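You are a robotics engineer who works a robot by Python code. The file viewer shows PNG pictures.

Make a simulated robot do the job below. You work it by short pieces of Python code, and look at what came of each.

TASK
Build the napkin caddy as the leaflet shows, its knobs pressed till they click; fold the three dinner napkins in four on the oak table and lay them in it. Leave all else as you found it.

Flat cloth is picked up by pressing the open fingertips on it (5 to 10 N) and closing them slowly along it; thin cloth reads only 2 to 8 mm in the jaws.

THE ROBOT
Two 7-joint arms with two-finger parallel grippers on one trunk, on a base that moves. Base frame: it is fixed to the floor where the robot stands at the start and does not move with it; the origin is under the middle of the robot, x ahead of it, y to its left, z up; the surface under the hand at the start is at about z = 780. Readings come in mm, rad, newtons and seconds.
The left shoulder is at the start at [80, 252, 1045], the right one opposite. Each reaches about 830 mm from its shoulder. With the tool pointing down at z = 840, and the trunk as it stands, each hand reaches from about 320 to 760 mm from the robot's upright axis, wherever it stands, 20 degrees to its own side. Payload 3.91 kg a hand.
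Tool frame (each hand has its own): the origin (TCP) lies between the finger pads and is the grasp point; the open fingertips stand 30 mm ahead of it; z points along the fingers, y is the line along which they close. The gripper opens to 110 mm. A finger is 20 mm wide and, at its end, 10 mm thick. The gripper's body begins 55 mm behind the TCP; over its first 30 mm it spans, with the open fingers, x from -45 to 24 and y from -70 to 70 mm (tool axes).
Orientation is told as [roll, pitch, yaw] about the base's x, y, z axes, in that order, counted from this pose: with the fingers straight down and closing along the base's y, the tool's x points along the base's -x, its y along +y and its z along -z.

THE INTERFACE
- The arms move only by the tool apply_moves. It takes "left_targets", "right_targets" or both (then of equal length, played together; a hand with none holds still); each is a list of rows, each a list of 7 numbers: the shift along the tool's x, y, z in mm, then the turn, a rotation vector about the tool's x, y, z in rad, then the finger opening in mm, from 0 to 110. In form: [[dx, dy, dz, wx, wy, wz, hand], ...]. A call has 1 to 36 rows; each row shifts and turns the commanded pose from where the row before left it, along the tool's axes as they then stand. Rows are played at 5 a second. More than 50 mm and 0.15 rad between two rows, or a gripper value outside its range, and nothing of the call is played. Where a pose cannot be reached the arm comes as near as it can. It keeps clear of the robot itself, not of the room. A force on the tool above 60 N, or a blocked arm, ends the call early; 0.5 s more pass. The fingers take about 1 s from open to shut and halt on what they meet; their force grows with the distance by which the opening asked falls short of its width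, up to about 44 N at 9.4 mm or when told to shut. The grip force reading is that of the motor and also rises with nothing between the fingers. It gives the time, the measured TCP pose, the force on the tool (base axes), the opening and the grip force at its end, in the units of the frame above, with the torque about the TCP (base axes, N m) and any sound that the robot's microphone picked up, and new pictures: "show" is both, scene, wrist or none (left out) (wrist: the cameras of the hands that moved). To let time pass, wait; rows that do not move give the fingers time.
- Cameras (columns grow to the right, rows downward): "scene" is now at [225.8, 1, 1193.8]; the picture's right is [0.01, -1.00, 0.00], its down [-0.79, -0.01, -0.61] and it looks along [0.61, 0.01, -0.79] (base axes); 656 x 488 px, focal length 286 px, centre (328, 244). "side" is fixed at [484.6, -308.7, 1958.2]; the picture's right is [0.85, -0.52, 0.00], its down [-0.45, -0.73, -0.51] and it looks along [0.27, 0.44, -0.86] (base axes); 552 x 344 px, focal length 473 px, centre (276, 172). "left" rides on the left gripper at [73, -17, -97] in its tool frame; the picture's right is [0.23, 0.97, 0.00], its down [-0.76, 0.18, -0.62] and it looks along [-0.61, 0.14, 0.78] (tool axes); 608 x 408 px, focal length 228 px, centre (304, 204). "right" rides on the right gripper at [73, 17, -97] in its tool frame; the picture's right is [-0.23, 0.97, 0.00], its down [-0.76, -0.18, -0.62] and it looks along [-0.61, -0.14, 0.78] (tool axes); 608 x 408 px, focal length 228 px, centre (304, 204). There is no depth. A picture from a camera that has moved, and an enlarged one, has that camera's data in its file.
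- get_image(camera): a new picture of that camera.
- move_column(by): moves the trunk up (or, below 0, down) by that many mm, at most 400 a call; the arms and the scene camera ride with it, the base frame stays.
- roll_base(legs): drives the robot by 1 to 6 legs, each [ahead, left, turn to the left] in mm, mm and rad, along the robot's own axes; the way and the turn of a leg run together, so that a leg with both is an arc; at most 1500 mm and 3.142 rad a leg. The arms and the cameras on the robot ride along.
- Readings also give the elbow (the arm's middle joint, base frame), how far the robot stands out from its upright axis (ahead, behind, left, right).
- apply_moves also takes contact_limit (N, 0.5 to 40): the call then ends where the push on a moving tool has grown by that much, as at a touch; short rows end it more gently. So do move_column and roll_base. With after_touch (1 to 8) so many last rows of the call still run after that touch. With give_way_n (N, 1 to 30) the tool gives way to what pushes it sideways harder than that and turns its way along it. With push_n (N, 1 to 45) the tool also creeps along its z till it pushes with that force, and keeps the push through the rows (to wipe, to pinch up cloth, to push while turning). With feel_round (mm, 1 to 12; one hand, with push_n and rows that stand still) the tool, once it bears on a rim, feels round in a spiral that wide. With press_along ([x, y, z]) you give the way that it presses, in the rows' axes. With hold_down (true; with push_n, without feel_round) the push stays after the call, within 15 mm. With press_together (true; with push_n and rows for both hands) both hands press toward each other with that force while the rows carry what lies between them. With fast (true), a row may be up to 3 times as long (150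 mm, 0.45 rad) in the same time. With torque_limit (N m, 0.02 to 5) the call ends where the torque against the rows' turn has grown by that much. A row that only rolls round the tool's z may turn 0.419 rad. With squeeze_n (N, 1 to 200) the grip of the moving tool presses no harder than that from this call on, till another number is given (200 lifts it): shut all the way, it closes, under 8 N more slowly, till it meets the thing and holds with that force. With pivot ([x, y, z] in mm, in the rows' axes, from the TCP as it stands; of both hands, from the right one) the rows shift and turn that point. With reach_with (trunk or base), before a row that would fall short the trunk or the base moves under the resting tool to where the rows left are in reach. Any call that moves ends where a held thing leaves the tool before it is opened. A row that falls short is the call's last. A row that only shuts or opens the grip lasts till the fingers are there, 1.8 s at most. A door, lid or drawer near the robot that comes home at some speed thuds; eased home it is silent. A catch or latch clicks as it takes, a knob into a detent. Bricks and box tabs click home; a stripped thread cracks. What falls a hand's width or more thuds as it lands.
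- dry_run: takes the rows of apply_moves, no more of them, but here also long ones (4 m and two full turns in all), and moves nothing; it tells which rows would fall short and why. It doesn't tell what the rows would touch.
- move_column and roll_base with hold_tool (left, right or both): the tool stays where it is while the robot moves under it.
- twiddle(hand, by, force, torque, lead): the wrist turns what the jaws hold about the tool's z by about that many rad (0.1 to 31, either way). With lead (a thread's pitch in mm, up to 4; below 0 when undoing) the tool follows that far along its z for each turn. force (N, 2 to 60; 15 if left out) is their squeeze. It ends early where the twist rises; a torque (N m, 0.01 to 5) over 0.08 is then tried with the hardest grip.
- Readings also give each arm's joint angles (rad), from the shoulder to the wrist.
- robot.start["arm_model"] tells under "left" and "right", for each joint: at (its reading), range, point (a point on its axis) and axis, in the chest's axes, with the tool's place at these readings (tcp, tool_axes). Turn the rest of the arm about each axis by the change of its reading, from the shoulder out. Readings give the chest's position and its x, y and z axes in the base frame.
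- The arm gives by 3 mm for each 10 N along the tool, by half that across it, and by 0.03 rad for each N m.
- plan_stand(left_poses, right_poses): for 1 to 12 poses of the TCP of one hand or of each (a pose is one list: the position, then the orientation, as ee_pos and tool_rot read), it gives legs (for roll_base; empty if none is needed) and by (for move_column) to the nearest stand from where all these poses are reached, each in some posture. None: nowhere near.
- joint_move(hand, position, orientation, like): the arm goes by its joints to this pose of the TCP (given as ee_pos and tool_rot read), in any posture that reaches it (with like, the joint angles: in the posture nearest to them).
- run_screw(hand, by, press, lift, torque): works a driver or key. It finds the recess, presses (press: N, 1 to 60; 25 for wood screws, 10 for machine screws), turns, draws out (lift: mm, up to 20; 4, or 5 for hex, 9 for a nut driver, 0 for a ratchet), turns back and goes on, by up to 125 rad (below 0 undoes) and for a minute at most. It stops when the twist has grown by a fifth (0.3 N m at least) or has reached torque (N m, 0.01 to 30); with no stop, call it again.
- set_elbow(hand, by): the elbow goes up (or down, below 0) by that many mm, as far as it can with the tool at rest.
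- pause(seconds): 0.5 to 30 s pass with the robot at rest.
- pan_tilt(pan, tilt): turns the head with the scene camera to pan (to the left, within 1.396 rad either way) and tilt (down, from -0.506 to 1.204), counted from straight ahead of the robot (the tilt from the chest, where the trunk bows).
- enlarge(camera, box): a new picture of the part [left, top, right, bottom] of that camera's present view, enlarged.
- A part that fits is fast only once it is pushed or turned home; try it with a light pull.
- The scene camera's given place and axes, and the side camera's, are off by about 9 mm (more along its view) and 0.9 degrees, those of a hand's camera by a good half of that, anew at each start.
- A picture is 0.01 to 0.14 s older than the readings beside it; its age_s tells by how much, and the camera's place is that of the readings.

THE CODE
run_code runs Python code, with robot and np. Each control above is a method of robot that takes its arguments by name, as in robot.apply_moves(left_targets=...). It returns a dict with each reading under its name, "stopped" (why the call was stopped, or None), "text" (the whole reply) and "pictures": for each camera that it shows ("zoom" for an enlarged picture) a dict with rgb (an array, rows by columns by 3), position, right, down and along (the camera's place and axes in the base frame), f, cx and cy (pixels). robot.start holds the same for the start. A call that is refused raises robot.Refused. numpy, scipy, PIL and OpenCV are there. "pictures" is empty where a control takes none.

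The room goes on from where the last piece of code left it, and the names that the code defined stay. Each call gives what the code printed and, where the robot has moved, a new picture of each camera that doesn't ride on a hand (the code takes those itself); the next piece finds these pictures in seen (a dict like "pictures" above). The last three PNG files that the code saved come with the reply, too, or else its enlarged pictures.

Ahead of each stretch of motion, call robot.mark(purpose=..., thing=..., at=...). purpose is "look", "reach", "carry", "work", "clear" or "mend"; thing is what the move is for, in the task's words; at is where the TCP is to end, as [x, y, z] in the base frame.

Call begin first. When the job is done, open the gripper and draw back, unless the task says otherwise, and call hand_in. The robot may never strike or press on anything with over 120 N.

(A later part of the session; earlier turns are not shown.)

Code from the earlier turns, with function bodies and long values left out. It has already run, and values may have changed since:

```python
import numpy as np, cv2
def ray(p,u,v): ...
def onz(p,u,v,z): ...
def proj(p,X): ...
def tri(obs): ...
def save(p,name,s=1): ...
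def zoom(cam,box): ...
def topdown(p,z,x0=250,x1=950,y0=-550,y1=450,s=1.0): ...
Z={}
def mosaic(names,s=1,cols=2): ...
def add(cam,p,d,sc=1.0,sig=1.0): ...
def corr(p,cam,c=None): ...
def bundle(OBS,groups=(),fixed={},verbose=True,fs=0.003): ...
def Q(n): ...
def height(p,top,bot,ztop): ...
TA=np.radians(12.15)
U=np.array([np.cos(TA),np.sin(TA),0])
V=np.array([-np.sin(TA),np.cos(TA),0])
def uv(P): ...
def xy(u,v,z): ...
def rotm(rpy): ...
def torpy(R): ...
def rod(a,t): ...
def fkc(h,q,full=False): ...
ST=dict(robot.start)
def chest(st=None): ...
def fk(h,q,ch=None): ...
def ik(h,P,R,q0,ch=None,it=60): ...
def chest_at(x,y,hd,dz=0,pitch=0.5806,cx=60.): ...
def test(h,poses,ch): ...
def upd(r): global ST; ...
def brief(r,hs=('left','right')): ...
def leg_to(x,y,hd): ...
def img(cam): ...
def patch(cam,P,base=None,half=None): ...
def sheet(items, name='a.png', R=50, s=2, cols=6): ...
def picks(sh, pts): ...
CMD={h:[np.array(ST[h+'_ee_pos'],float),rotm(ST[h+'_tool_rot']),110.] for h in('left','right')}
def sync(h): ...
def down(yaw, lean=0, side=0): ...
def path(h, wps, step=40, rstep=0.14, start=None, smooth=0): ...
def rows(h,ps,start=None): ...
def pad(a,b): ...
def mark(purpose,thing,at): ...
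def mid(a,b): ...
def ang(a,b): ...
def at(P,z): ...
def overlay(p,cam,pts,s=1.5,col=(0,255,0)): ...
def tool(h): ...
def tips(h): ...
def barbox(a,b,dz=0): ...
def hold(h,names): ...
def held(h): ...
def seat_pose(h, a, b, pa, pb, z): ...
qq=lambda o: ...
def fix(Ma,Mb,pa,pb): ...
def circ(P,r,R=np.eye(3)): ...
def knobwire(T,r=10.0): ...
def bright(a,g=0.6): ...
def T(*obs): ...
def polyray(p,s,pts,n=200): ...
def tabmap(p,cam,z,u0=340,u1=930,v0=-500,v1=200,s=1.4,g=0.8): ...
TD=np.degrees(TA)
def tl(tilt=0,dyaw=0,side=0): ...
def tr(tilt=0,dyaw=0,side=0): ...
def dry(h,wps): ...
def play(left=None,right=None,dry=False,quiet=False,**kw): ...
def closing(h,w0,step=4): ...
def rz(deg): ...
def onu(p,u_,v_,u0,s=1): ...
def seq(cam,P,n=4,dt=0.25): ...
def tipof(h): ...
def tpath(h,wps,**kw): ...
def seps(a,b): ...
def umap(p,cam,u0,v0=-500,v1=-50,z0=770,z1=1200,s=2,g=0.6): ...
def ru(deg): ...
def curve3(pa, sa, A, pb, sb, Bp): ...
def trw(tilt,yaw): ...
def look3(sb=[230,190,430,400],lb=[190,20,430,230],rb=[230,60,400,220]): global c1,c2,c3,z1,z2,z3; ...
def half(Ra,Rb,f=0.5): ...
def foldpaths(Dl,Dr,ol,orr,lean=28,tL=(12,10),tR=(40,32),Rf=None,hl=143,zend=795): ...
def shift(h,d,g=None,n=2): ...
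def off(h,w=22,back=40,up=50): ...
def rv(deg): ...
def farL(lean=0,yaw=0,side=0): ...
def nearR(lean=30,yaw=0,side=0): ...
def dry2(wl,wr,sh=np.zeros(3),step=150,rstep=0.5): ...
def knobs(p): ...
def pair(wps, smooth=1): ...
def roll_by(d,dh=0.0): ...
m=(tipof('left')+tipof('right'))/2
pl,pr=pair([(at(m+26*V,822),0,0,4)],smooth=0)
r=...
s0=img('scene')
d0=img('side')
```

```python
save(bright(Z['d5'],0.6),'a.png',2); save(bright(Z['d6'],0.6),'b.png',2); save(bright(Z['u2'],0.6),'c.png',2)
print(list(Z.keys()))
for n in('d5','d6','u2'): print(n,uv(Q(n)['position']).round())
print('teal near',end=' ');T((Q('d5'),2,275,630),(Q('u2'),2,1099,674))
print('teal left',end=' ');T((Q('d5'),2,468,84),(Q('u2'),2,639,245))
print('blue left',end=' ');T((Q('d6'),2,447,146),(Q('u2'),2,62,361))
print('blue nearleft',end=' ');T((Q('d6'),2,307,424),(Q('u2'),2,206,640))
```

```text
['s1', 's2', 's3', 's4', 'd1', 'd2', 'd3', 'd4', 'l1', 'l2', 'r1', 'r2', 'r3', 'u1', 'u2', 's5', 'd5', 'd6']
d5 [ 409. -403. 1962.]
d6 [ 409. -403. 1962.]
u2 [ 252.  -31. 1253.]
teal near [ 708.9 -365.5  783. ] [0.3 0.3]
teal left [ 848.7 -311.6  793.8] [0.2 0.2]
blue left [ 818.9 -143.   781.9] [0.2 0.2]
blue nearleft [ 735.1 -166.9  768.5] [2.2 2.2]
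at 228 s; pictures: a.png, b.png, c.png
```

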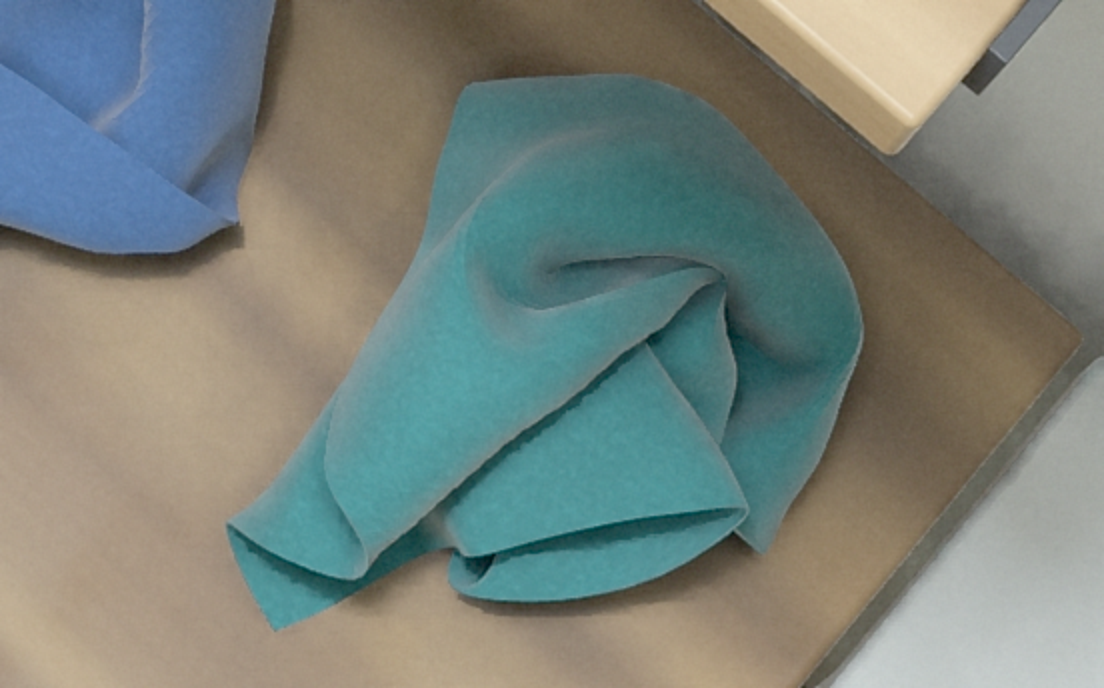

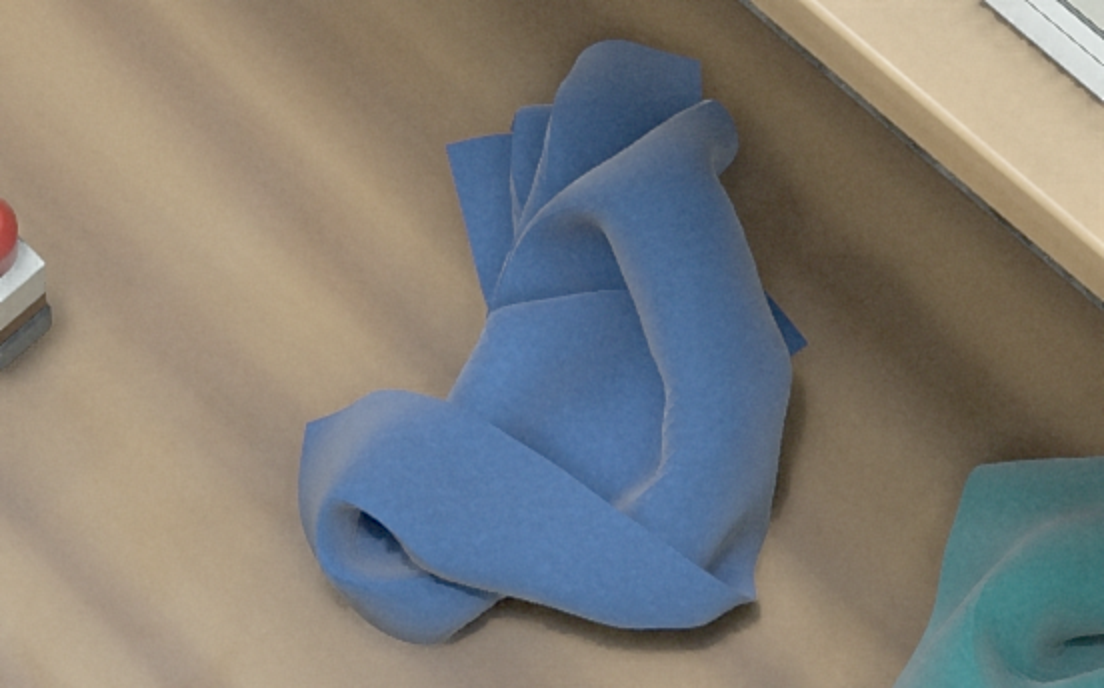

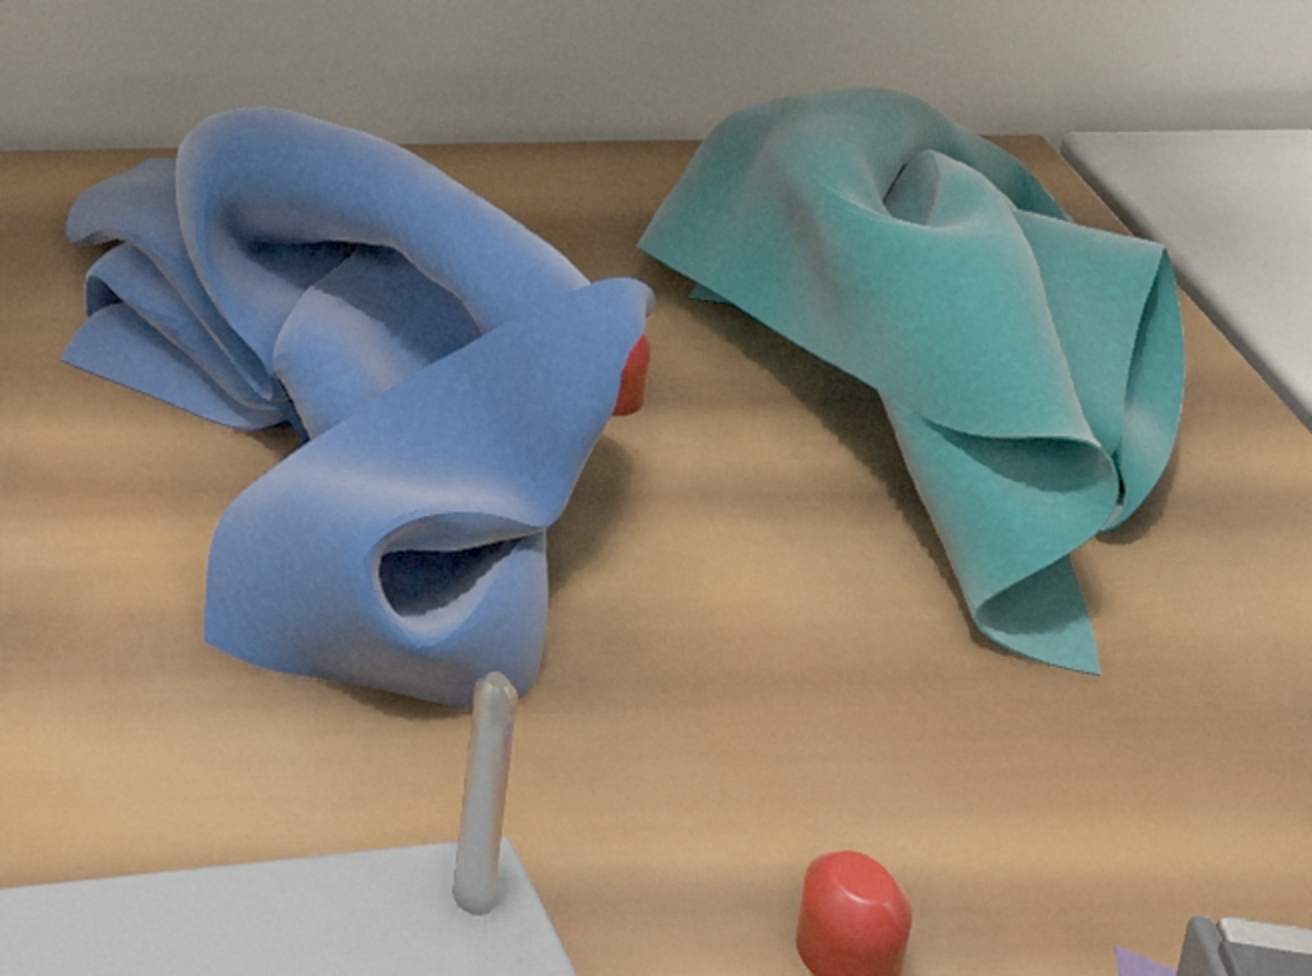

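```python
sync('left'); sync('right')
dv=-237
pl=tpath('left',[(xy(650,-110-dv,910),tl(40),36,-12)])
pr=tpath('right',[(xy(480,-400-dv,950),tr(55),36,-12)],smooth=1)
print(len(pl),len(pr))
r=play(pl,pr,dry=True)
```

```text
12 13
13 rows every row is in reach
at 228 s; pictures: scene, side
```

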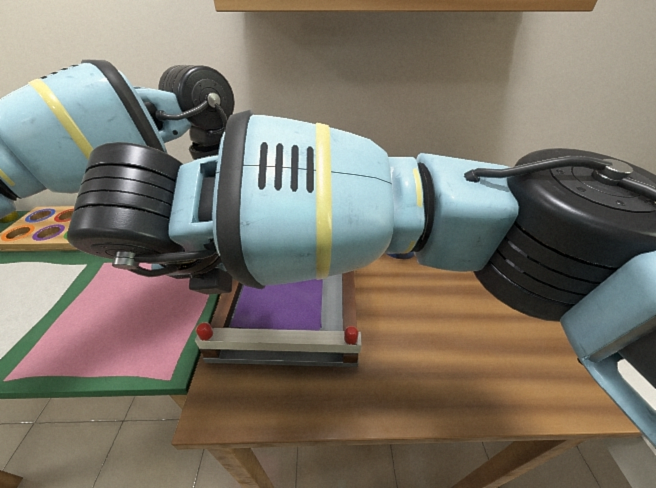

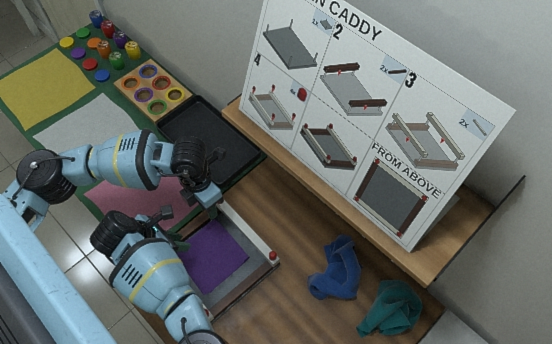

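```python
mark('reach','blue dinner napkin',xy(650,-110,933))
r=play(pl,pr)
bx,by,bh=ST['robot x, y, heading']; d=xy(10,-275,0)-np.array([bx,by,0])
r=roll_by(d,TA-bh)
s0=img('scene'); 
z3=patch('scene',xy(770,-200,800),s0,half=62); save(bright(z3,0.55),'a.png',2)
z2=img('left'); save(bright(z2,0.6),'b.png',2)
z4=patch('side',xy(770,-200,800),half=46); save(bright(z4,0.55),'c.png',2)
print(uv(tipof('left')),uv(tipof('right')))
```

```text
t 231.7 stopped: None
left [605.1, 280.0, 931.9] [-0.002, 0.7, 1.786] F [0.3, -0.3, 0.0] T [0.03, 0.03, -0.02] w 36.4 gf 0.0 q [ 2.    0.65 -1.18  1.21 -1.19  1.43 -1.02]
right [507.8, -82.1, 967.7] [-0.009, 0.962, -1.37] F [0.0, -0.2, 0.0] T [0.03, 0.01, -0.01] w 36.0 gf 0.1 q [ 1.88  1.03 -1.14  2.   -1.01  1.04 -0.74]
{"left joints allow a turn about the tool's z of": [1.92, -4.189], "right joints allow a turn about the tool's z of": [4.538, -2.443]}
None None stand [  10.7 -274.     0. ] 0.34
[ 645.835 -101.2    908.955] [ 479.685 -394.005  950.644]
at 235 s; pictures: scene, side, a.png, b.png, c.png
```

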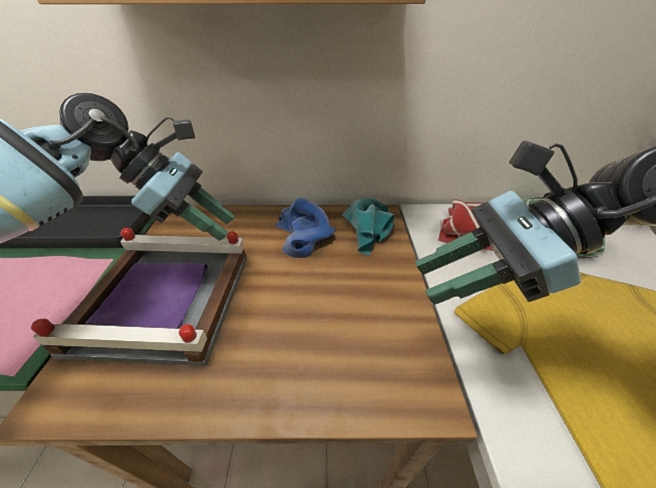

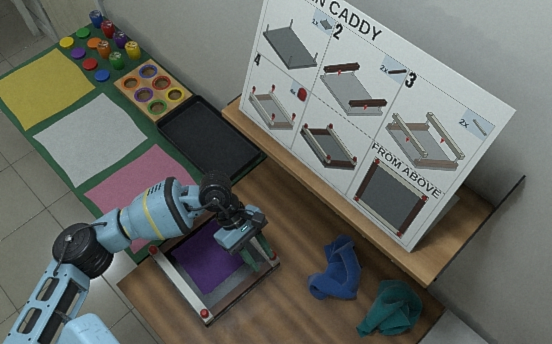

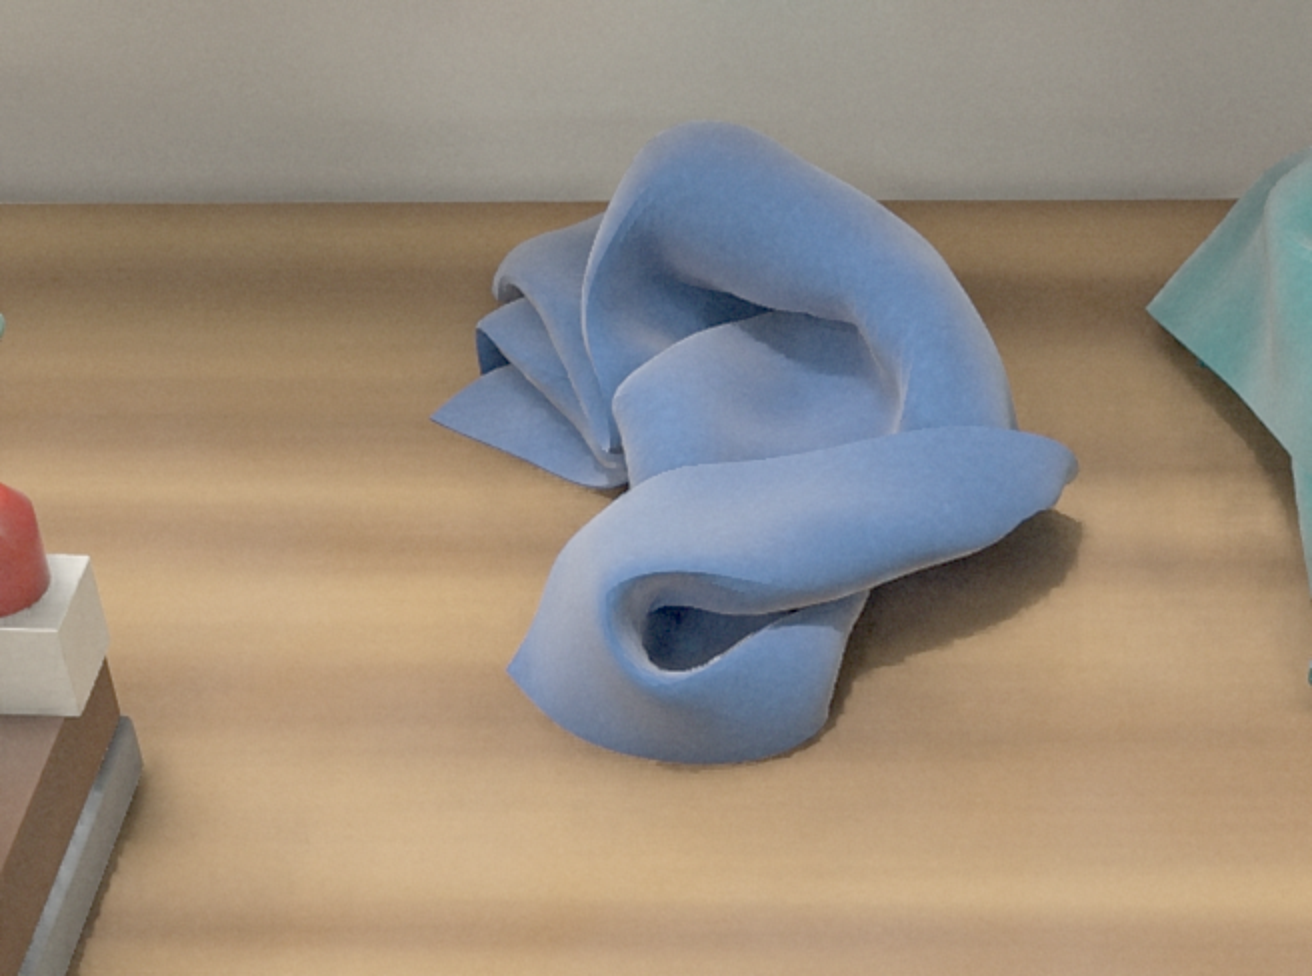

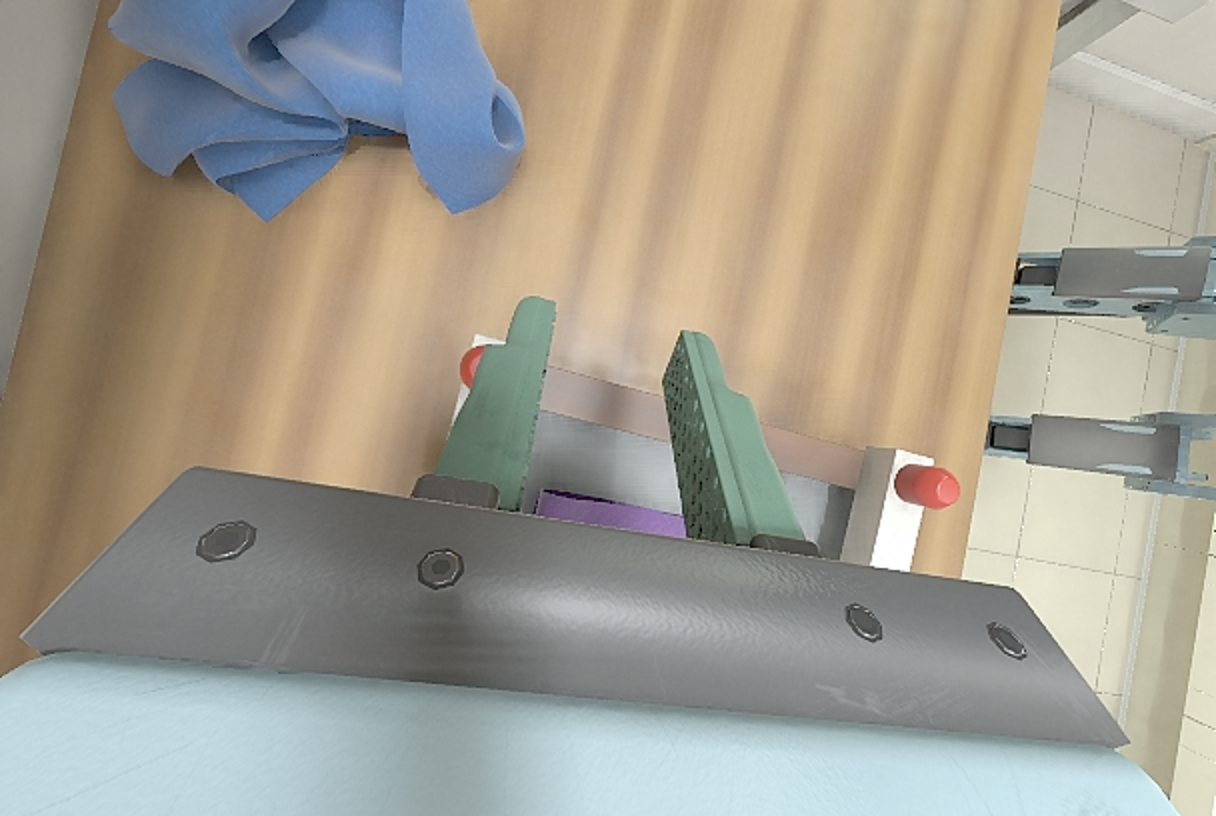

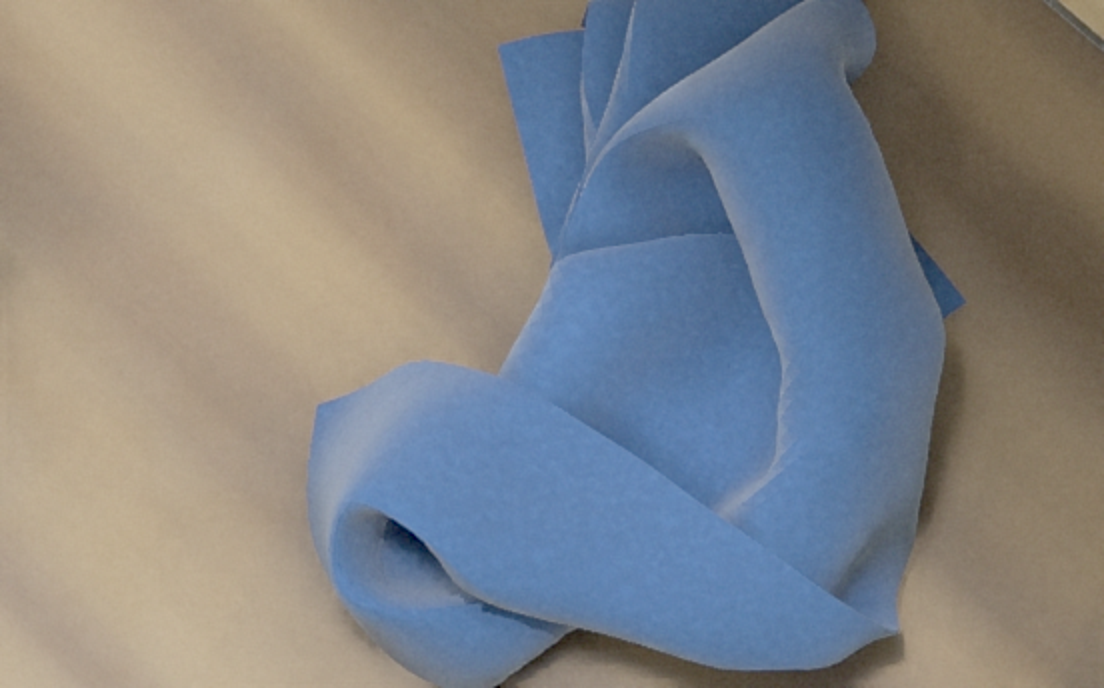

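```python
Z['s6']=z3; Z['d7']=z4
z2=zoom('left',[50,0,290,160]); Z['l3']=z2; save(bright(z2,0.7),'b.png',2)
print('near-left');A=T((Q('s6'),2,506,670),(Q('d7'),2,317,405))
print('left');B=T((Q('s6'),2,430,418),(Q('d7'),2,499,45))
print(proj(Q('l3'),A)*2,proj(Q('l3'),B)*2)
```

```text
near-left
[ 729.9 -171.3  782.3] [0.1 0.1]
left
[ 819.1 -142.7  782.1] [0.1 0.1]
[902.764 568.316] [440.559 587.865]
at 235 s; pictures: b.png
```

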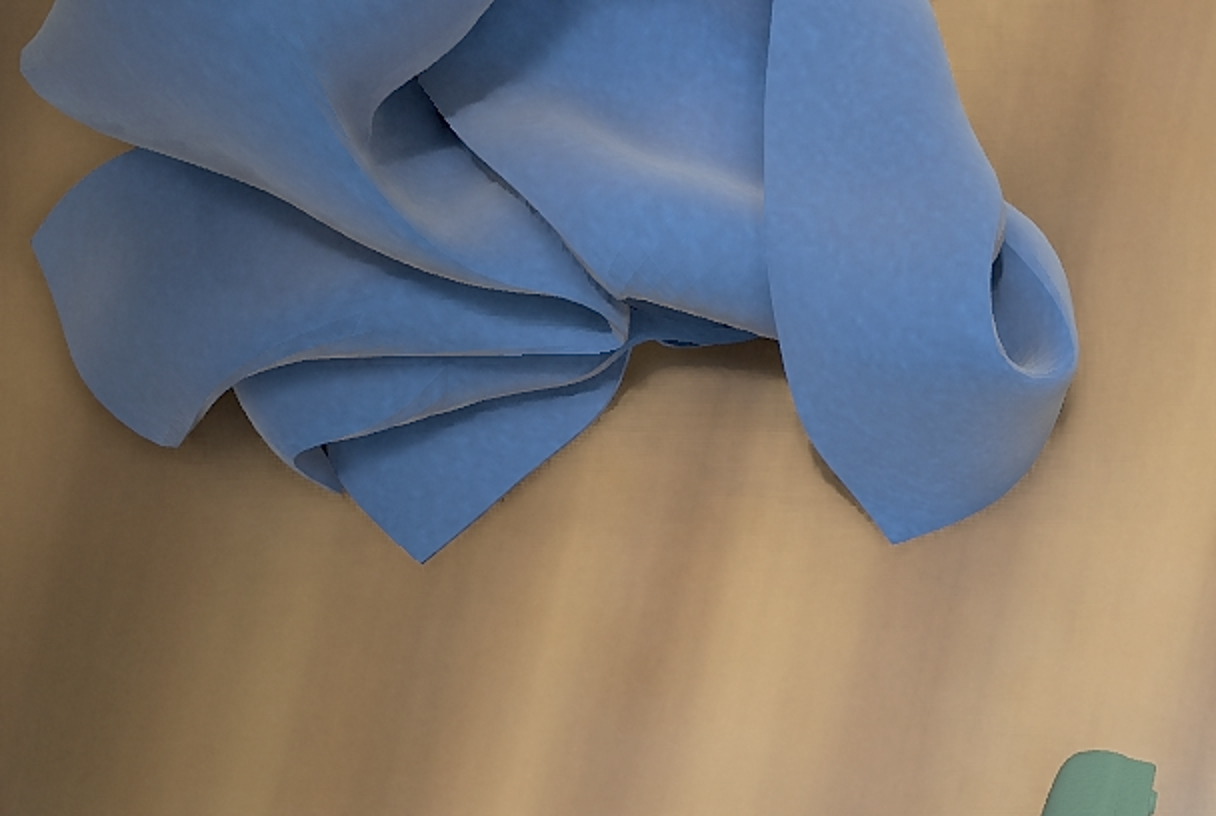

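```python
cl=Q('l3')
# remove the hand camera's common offset, judged at the two corners
o=[]
for X,px in((A,(893,544)),(B,(422,563))):
    O,dd=ray(cl,px[0]/2,px[1]/2); e=(X-O)-((X-O)@dd)*dd; o.append(e); print(uv(e).round(1))
cl=dict(cl); cl['position']=cl['position']+np.mean(o,0)
E1=curve3(cl,2,[(860,503),(812,440),(792,390),(780,345),(768,260),(765,150),(771,10)],Q('d7'),2,[(317,405),(360,390),(415,362),(440,361),(500,378),(600,437),(720,512),(895,632)])
E2=curve3(cl,2,[(950,528),(1000,497),(1035,462)],Q('s6'),2,[(506,670),(540,708),(580,738),(640,758),(720,764),(800,748)])
```

```text
[-2.6  3.9 -2.2]
[-2.9  3.5 -2.7]
(860, 503) [ 737. -176.  788.] 0.1
(812, 440) [ 745. -182.  799.] 0.1
(792, 390) [ 748. -187.  807.] 0.0
(780, 345) [ 751. -194.  809.] 0.0
(768, 260) [ 757. -210.  809.] 0.0
(765, 150) [ 765. -235.  802.] 0.0
(771, 10) [ 761. -249.  821.] 0.0
(950, 528) [ 716. -174.  794.] 0.5
(1000, 497) [ 709. -187.  784.] 0.0
(1035, 462) [ 704. -197.  784.] 0.0
at 235 s; pictures: none, as the robot has not moved
```

```python
print('edge far'); 
Pf=onz(Q('d7'),583/2,30/2,783); Pn=onz(Q('d7'),545/2,228/2,783); print(uv(Pf),uv(Pn))
e1=(Pf-B)/np.linalg.norm(Pf-B); e2=(Pn-B)/np.linalg.norm(Pn-B); dg=e1+e2; dg[2]=0; dg/=np.linalg.norm(dg); print('diag',uv(dg),np.degrees(np.arccos(e1@e2)))
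print('second'); E3=curve3(cl,2,[(305,452),(380,430),(460,405),(540,387),(600,370)],Q('s6'),2,[(478,325),(510,357),(540,385),(575,420),(600,455),(622,470)])
print('third'); E4=curve3(cl,2,[(240,385),(300,360),(400,354),(500,355),(600,351)],Q('s6'),2,[(497,290),(515,288),(540,310),(560,350),(580,400),(605,450)])
pn=np.array([-dg[1],dg[0],0])
for E in(E3,E4): print([(round((X-B)@dg),round((X-B)@pn),round(X[2]-783)) for X in E])
yw=np.degrees(np.arctan2(dg@U,-dg@V)); print('yaw',yw)
C=at(B+dg*19,784)
for h in('left','right'):
  for ln in(10,20,30,40):
    for nm,R in(('near cam',rz(yw)@ru(ln)@down(TD)),):
        print(ln,nm,end=' '); dry(h,[(C-30*R[:,2]+[0,0,10*np.sin(np.radians(ln))],R,26)])
```

```text
edge far
[ 834.777 -153.468  783.   ] [ 794.382 -178.778  783.   ]
diag [ 0.182 -0.983  0.   ] 89.78375733678156
second
(305, 452) [ 835. -154.  797.] 0.0
(380, 430) [ 826. -164.  792.] 0.0
(460, 405) [ 815. -174.  789.] 0.0
(540, 387) [ 803. -183.  787.] 0.0
(600, 370) [ 789. -186.  794.] 0.2
third
(240, 385) [ 845. -162.  802.] 0.2
(300, 360) [ 828. -165.  813.] 0.1
(400, 354) [ 818. -175.  804.] 0.0
(500, 355) [ 803. -180.  802.] 0.0
(600, 351) [ 787. -187.  800.] 0.0
[(14, 14, 14), (22, 3, 9), (30, -9, 6), (36, -23, 4), (38, -37, 11)]
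[(23, 22, 19), (23, 5, 30), (31, -7, 21), (34, -23, 19), (38, -40, 17)]
yaw 10.495624891018974
10 near cam left 2 left hand would fall short: row 1, 2 (row 1: the arm is stretched; short by 16.0 mm and 0.105 rad; no clear posture reaches the last pose from here; it does with the base 100.0 mm ahead and 0.0 to the left and the trunk moved by -150.0; with reach_with the robot looks for a place from which the rows are in reach)
20 near cam left 2 left hand would fall short: row 2 (row 2: the arm is stretched; short by 97.0 mm and 0.75 rad; no clear posture reaches the last pose from here; it does with the base 100.0 mm ahead and 0.0 to the left; with reach_with the robot looks for a place from which the rows are in reach)
30 near cam left 2 left hand would fall short: row 2 (row 2: the arm is stretched; short by 25.0 mm and 0.209 rad; the last pose is in reach with the trunk moved by -50.0 mm; with reach_with the robot looks for a place from which the rows are in reach)
40 near cam left 2 every row is in reach
10 near cam right 2 right hand would fall short: row 2 (row 2: the arm is stretched; short by 183.0 mm and 0.803 rad; no clear posture reaches the last pose from here; it does with the base 141.0 mm ahead and 141.0 to the left; with reach_with the robot looks for a place from which the rows are in reach)
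20 near cam right 3 right hand would fall short: row 3 (row 3: the arm is stretched; short by 151.0 mm and 0.716 rad; no clear posture reaches the last pose from here; it does with the base 200.0 mm ahead and 0.0 to the left; with reach_with the robot looks for a place from which the rows are in reach)
30 near cam right 3 right hand would fall short: row 3 (row 3: the arm is stretched; short by 116.0 mm and 0.576 rad; no clear posture reaches the last pose from here; it does with the base 71.0 mm ahead and 71.0 to the left and the trunk moved by -150.0; with reach_with the robot looks for a place from which the rows are in reach)
40 near cam right 3 right hand would fall short: row 3 (row 3: the arm would meet the robot's body; short by 79.0 mm and 0.401 rad; no clear posture reaches the last pose from here; it does with the base 71.0 mm ahead and 71.0 to the left; with reach_with the robot looks for a place from which the rows are in reach)
at 235 s; pictures: scene, side
```

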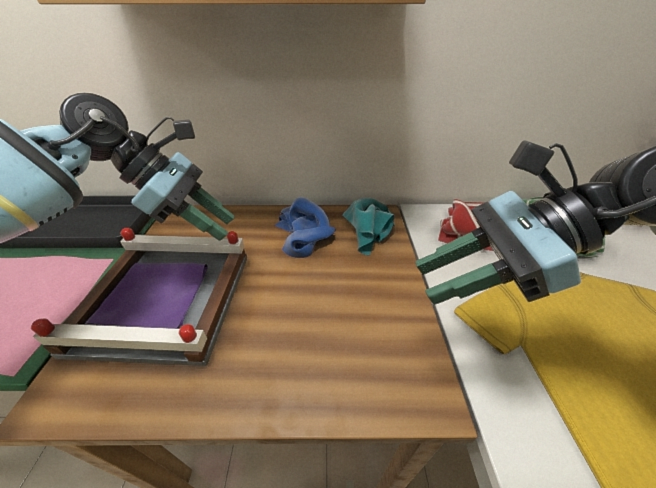

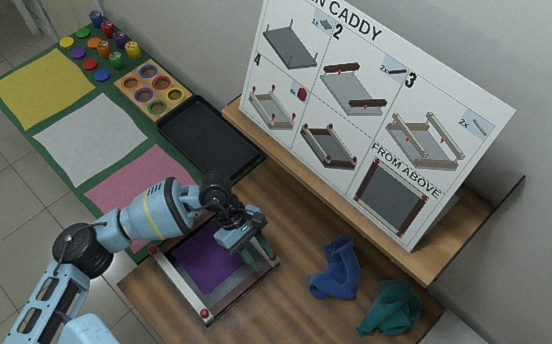

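```python
E5=curve3(cl,2,[(1060,370),(1035,378),(1005,358),(990,300),(995,250)],Q('s6'),2,[(790,625),(740,655),(680,680),(640,672),(612,640),(610,600),(640,577),(700,575),(780,590)])
dgA=np.array(xy(-0.2,-0.98,0)); dgA/=np.linalg.norm(dgA); pnA=np.array([-dgA[1],dgA[0],0])
for E in(E1,E2,E5): print([(round((X-A)@dgA),round((X-A)@pnA),round(X[2]-783)) for X in E])
yw=np.degrees(np.arctan2(dgA@U,-dgA@V)); print(yw)
C=at(A+dgA*13,784)
for ln in(0,8,15):
    R=farL(ln,yw); dry('left',[(C-30*R[:,2]+[0,0,60],R,22),(C-30*R[:,2],R,22)])
```

```text
(1060, 370) [ 699. -204.  810.] 0.2
(1035, 378) [ 704. -204.  805.] 0.0
(1005, 358) [ 712. -211.  796.] 0.0
(990, 300) [ 718. -222.  797.] 0.0
(995, 250) [ 713. -215.  823.] 0.0
[(3, 8, 5), (7, 17, 16), (12, 21, 24), (18, 25, 26), (32, 34, 26), (56, 47, 19), (70, 46, 38)]
[(5, -13, 11), (20, -17, 1), (30, -20, 1)]
[(39, -24, 27), (37, -19, 22), (43, -9, 13), (52, -2, 14), (47, -8, 40)]
-11.534620653644716
left 3 left hand would fall short: row 2, 3 (row 2: the arm is stretched; short by 12.0 mm and 0.122 rad; the last pose is in reach with the trunk moved by -100.0 mm; with reach_with the robot looks for a place from which the rows are in reach)
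left 3 every row is in reach
left 3 every row is in reach
at 235 s; pictures: scene, side
```

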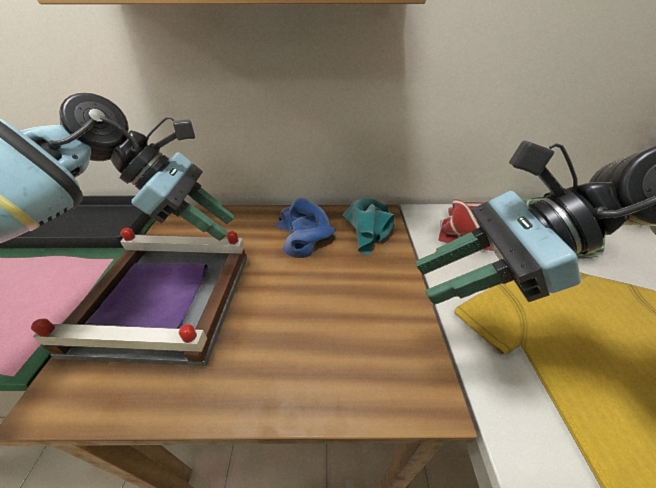

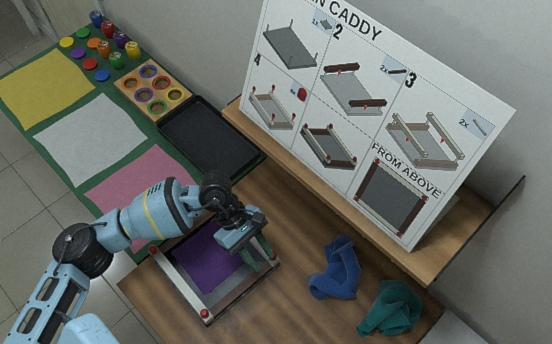

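```python
Rg=farL(7,yw); Cg=at(A+dgA*5+pnA*4,784)
mark('reach','blue dinner napkin',Cg-30*Rg[:,2])
pl=tpath('left',[(xy(700,-150,895),half(CMD['left'][1],Rg,0.65),22,-8),(at(Cg,835),Rg,22,-5)],smooth=1)
r=play(pl)
z2=zoom('left',[190,90,430,250]); c2=corr(z2,'left')
cv2.imwrite('b.png',overlay(z2,'left',[A]+tips('left')+[t-np.array([0,0,50]) for t in tips('left')],s=2)[...,::-1])
z3=patch('scene',A+[0,0,20]); cv2.imwrite('a.png',bright(overlay(z3,'scene',[A]+tips('left'),s=1.5),0.6)[...,::-1])
```

```text
t 237.8 stopped: None
left [749.6, -17.9, 865.1] [0.001, 0.124, -3.133] F [0.3, -0.4, 0.7] T [0.05, 0.05, 0.01] w 22.4 gf 0.1 q [ 2.16 -0.01 -1.54  0.47 -1.63  1.47  0.27]
{"left joints allow a turn about the tool's z of": [3.142, -2.618]}
at 238 s; pictures: scene, side, b.png, a.png
```

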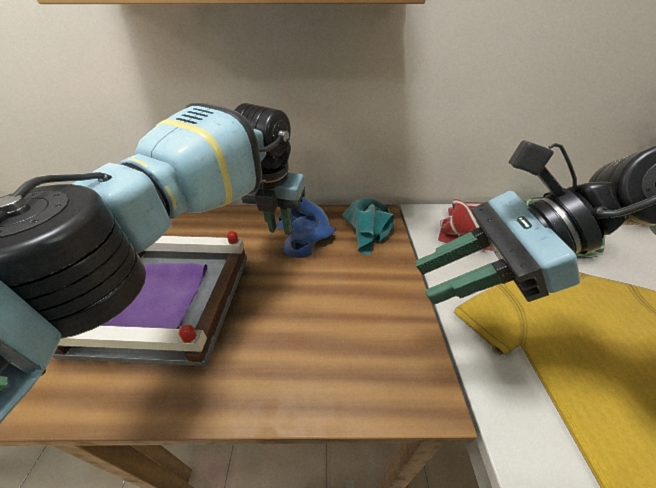

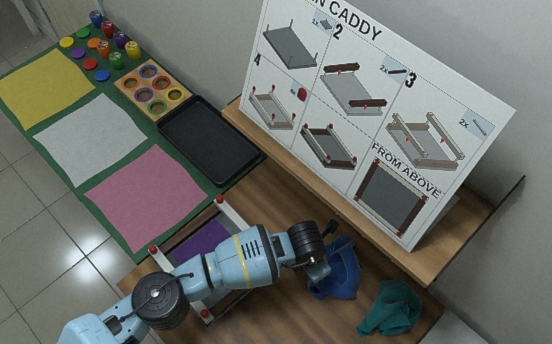

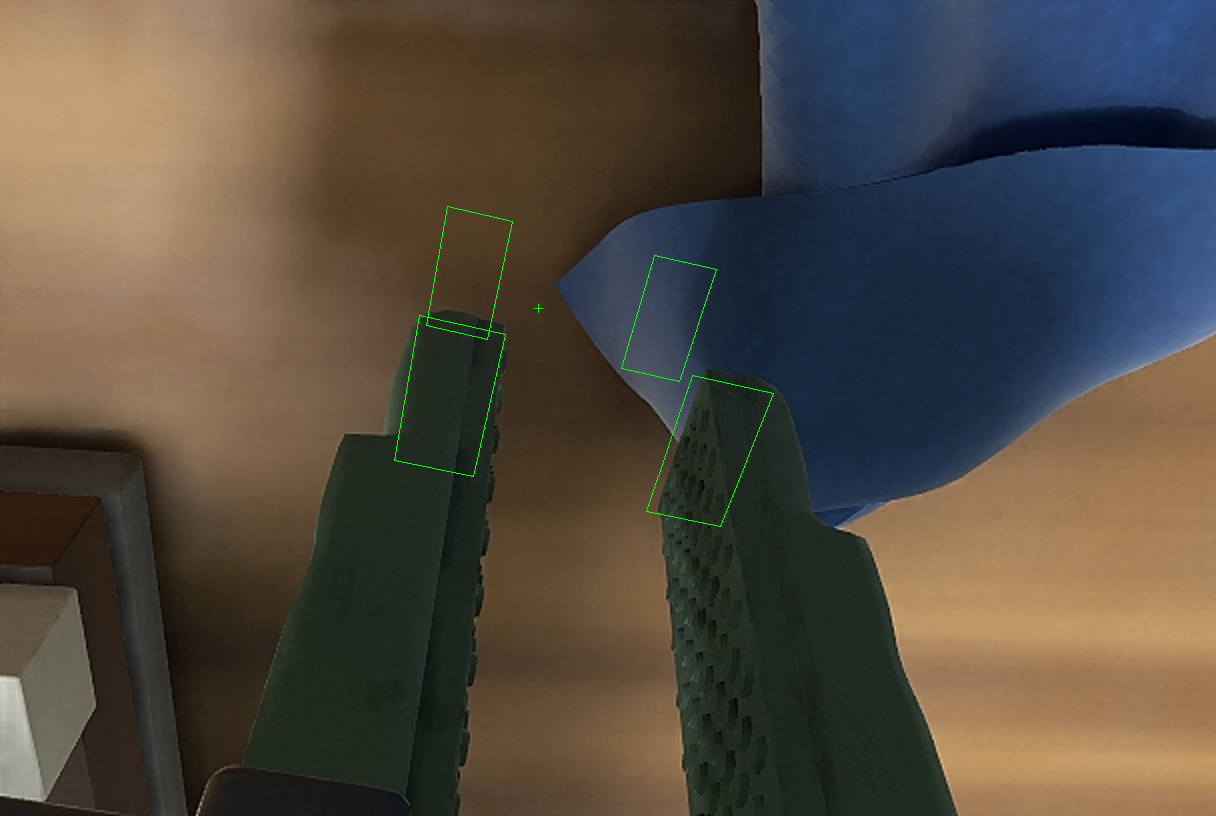

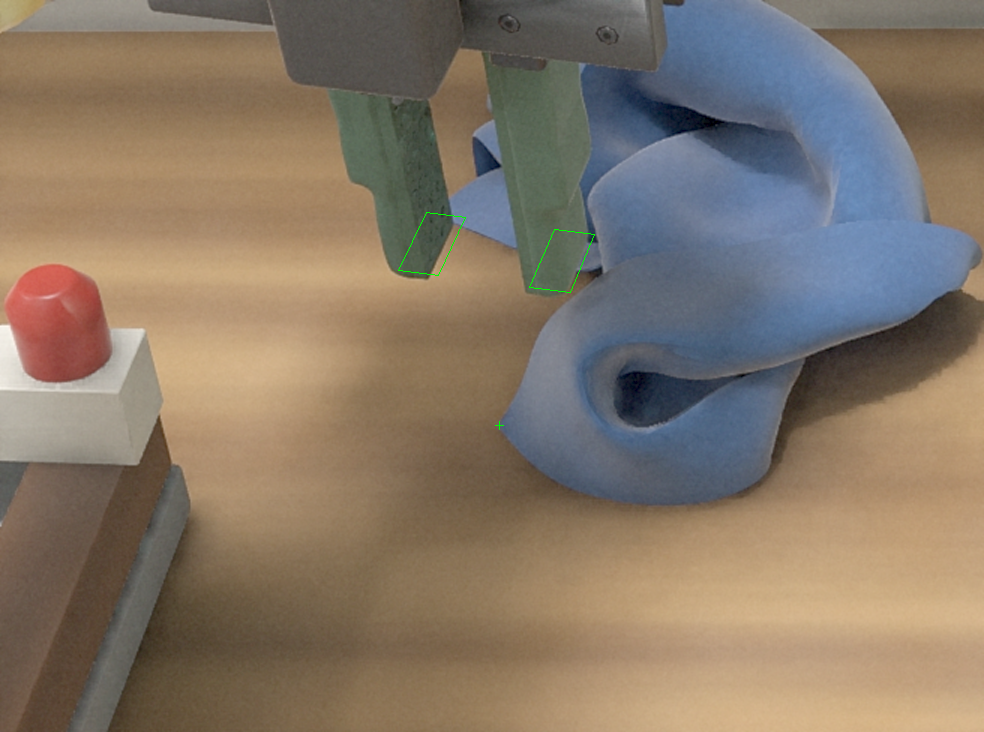

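```python
A2=onz(c2,556/2,286/2,783); print(uv(A2),uv(A))
Cg=Cg+dgA*2+U*3
pl=tpath('left',[(at(Cg,815),None,22,-1),(at(Cg,790),None,22,-3)])
r=play(pl,contact_limit=4)
z2=zoom('left',[220,130,420,264]); c2=corr(z2,'left')
cv2.imwrite('b.png',bright(overlay(z2,'left',[A2]+tips('left'),s=2),0.6)[...,::-1])
z3=patch('scene',A+[0,0,20]); cv2.imwrite('a.png',bright(overlay(z3,'scene',[A]+tips('left'),s=1.5),0.6)[...,::-1])
```

```text
[ 733.85 -173.99  783.  ] [ 729.94  -171.266  782.331]
t 239.9 stopped: None
left [752.8, -20.1, 820.1] [0.002, 0.125, -3.135] F [0.0, 0.0, 0.1] T [0.01, 0.0, 0.01] w 22.4 gf 0.0 q [ 2.09 -0.07 -1.55  0.36 -1.64  1.4   0.22]
{"left joints allow a turn about the tool's z of": [3.142, -2.793]}
at 240 s; pictures: scene, side, b.png, a.png
```

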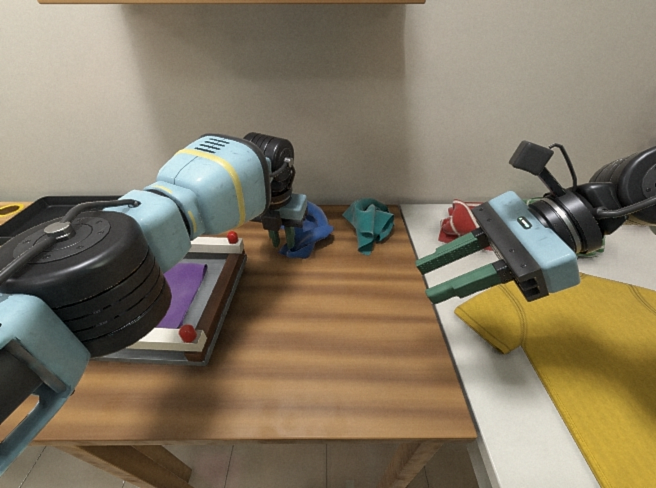

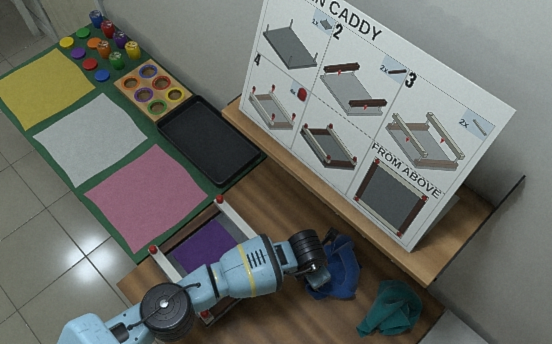

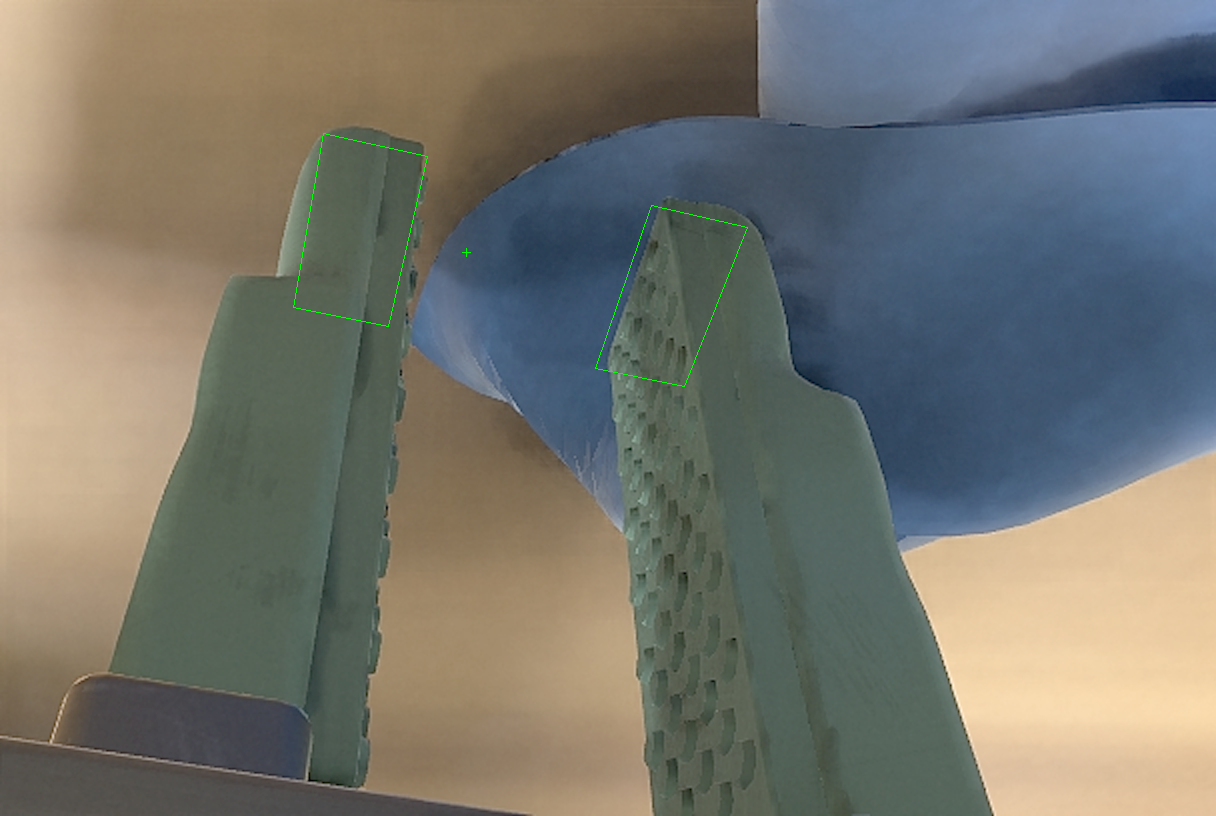

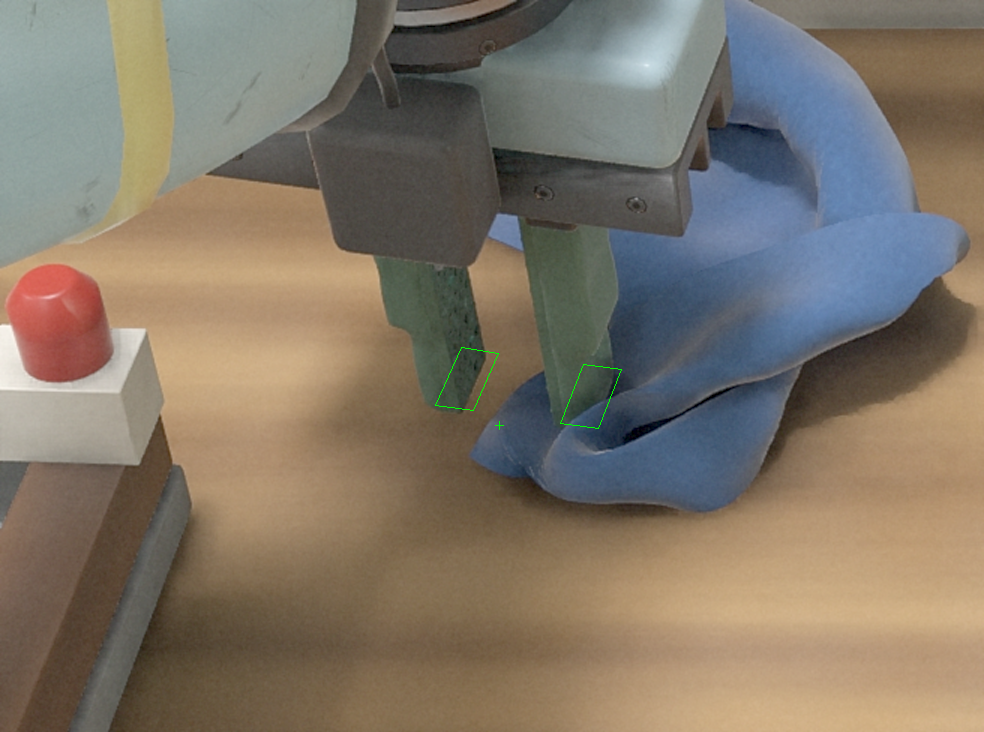

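```python
c3=corr(z3,'scene')
Ts=onz(c3,472/1.5,456/1.5,783); Th=onz(c2,410/2,345/2,783); print(uv(Ts),uv(Th))
for px in[(440,255),(490,195),(560,150),(640,122),(720,116)]: print('far',uv(onz(c2,px[0]/2,px[1]/2,788)).round())
for px in[(450,375),(505,403),(560,455),(622,528)]: print('near',uv(onz(c2,px[0]/2,px[1]/2,786)).round())
for t in tips('left'): print([uv(p).round() for p in t[:4]])
```

```text
[ 717.984 -166.077  783.   ] [ 722.729 -167.931  783.   ]
far [ 736. -171.  788.]
far [ 742. -176.  788.]
far [ 747. -183.  788.]
far [ 750. -191.  788.]
far [ 751. -198.  788.]
near [ 721. -172.  786.]
near [ 717. -178.  786.]
near [ 711. -185.  786.]
near [ 701. -193.  786.]
[array([ 723., -188.,  789.]), array([ 743., -192.,  792.]), array([ 741., -202.,  792.]), array([ 721., -198.,  789.])]
[array([ 728., -166.,  789.]), array([ 747., -170.,  792.]), array([ 749., -160.,  792.]), array([ 730., -156.,  789.])]
at 240 s; pictures: none, as the robot has not moved
```

```python
mark('work','blue dinner napkin',CMD['left'][0]-[0,0,6])
Fi=xy(732,-195,790); t0=tipof('left'); Rz=rz(16); t1=Fi+Rz@(t0-Fi); t1=t1-U*1.5
Rg2=Rz@CMD['left'][1]
pl=tpath('left',[(at(t1,789),Rg2,22,-2),(at(t1,778),None,22,-4)])
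r=play(pl,contact_limit=4)
z2=zoom('left',[220,130,420,264]); cv2.imwrite('b.png',bright(overlay(z2,'left',tips('left'),s=1.5),0.6)[...,::-1])
```

```text
t 241.6 stopped: stopped in row 6 (left hand): the force on the tool changed by as much as was asked; the commanded pose now lies on the row's line, as far along as the tool got
left [747.3, -21.6, 814.2] [0.004, 0.122, -2.852] F [-0.1, -0.3, 0.2] T [0.04, -0.02, 0.0] w 22.4 gf 0.1 q [ 2.08 -0.03 -1.57  0.46 -1.66  1.4   0.57]
{"left joints allow a turn about the tool's z of": [3.491, -2.443], 'stopped in row 6 (left hand)': "the force on the tool changed by as much as was asked; the commanded pose now lies on the row's line, as far along as the tool got"}
at 242 s; pictures: scene, side, b.png
```

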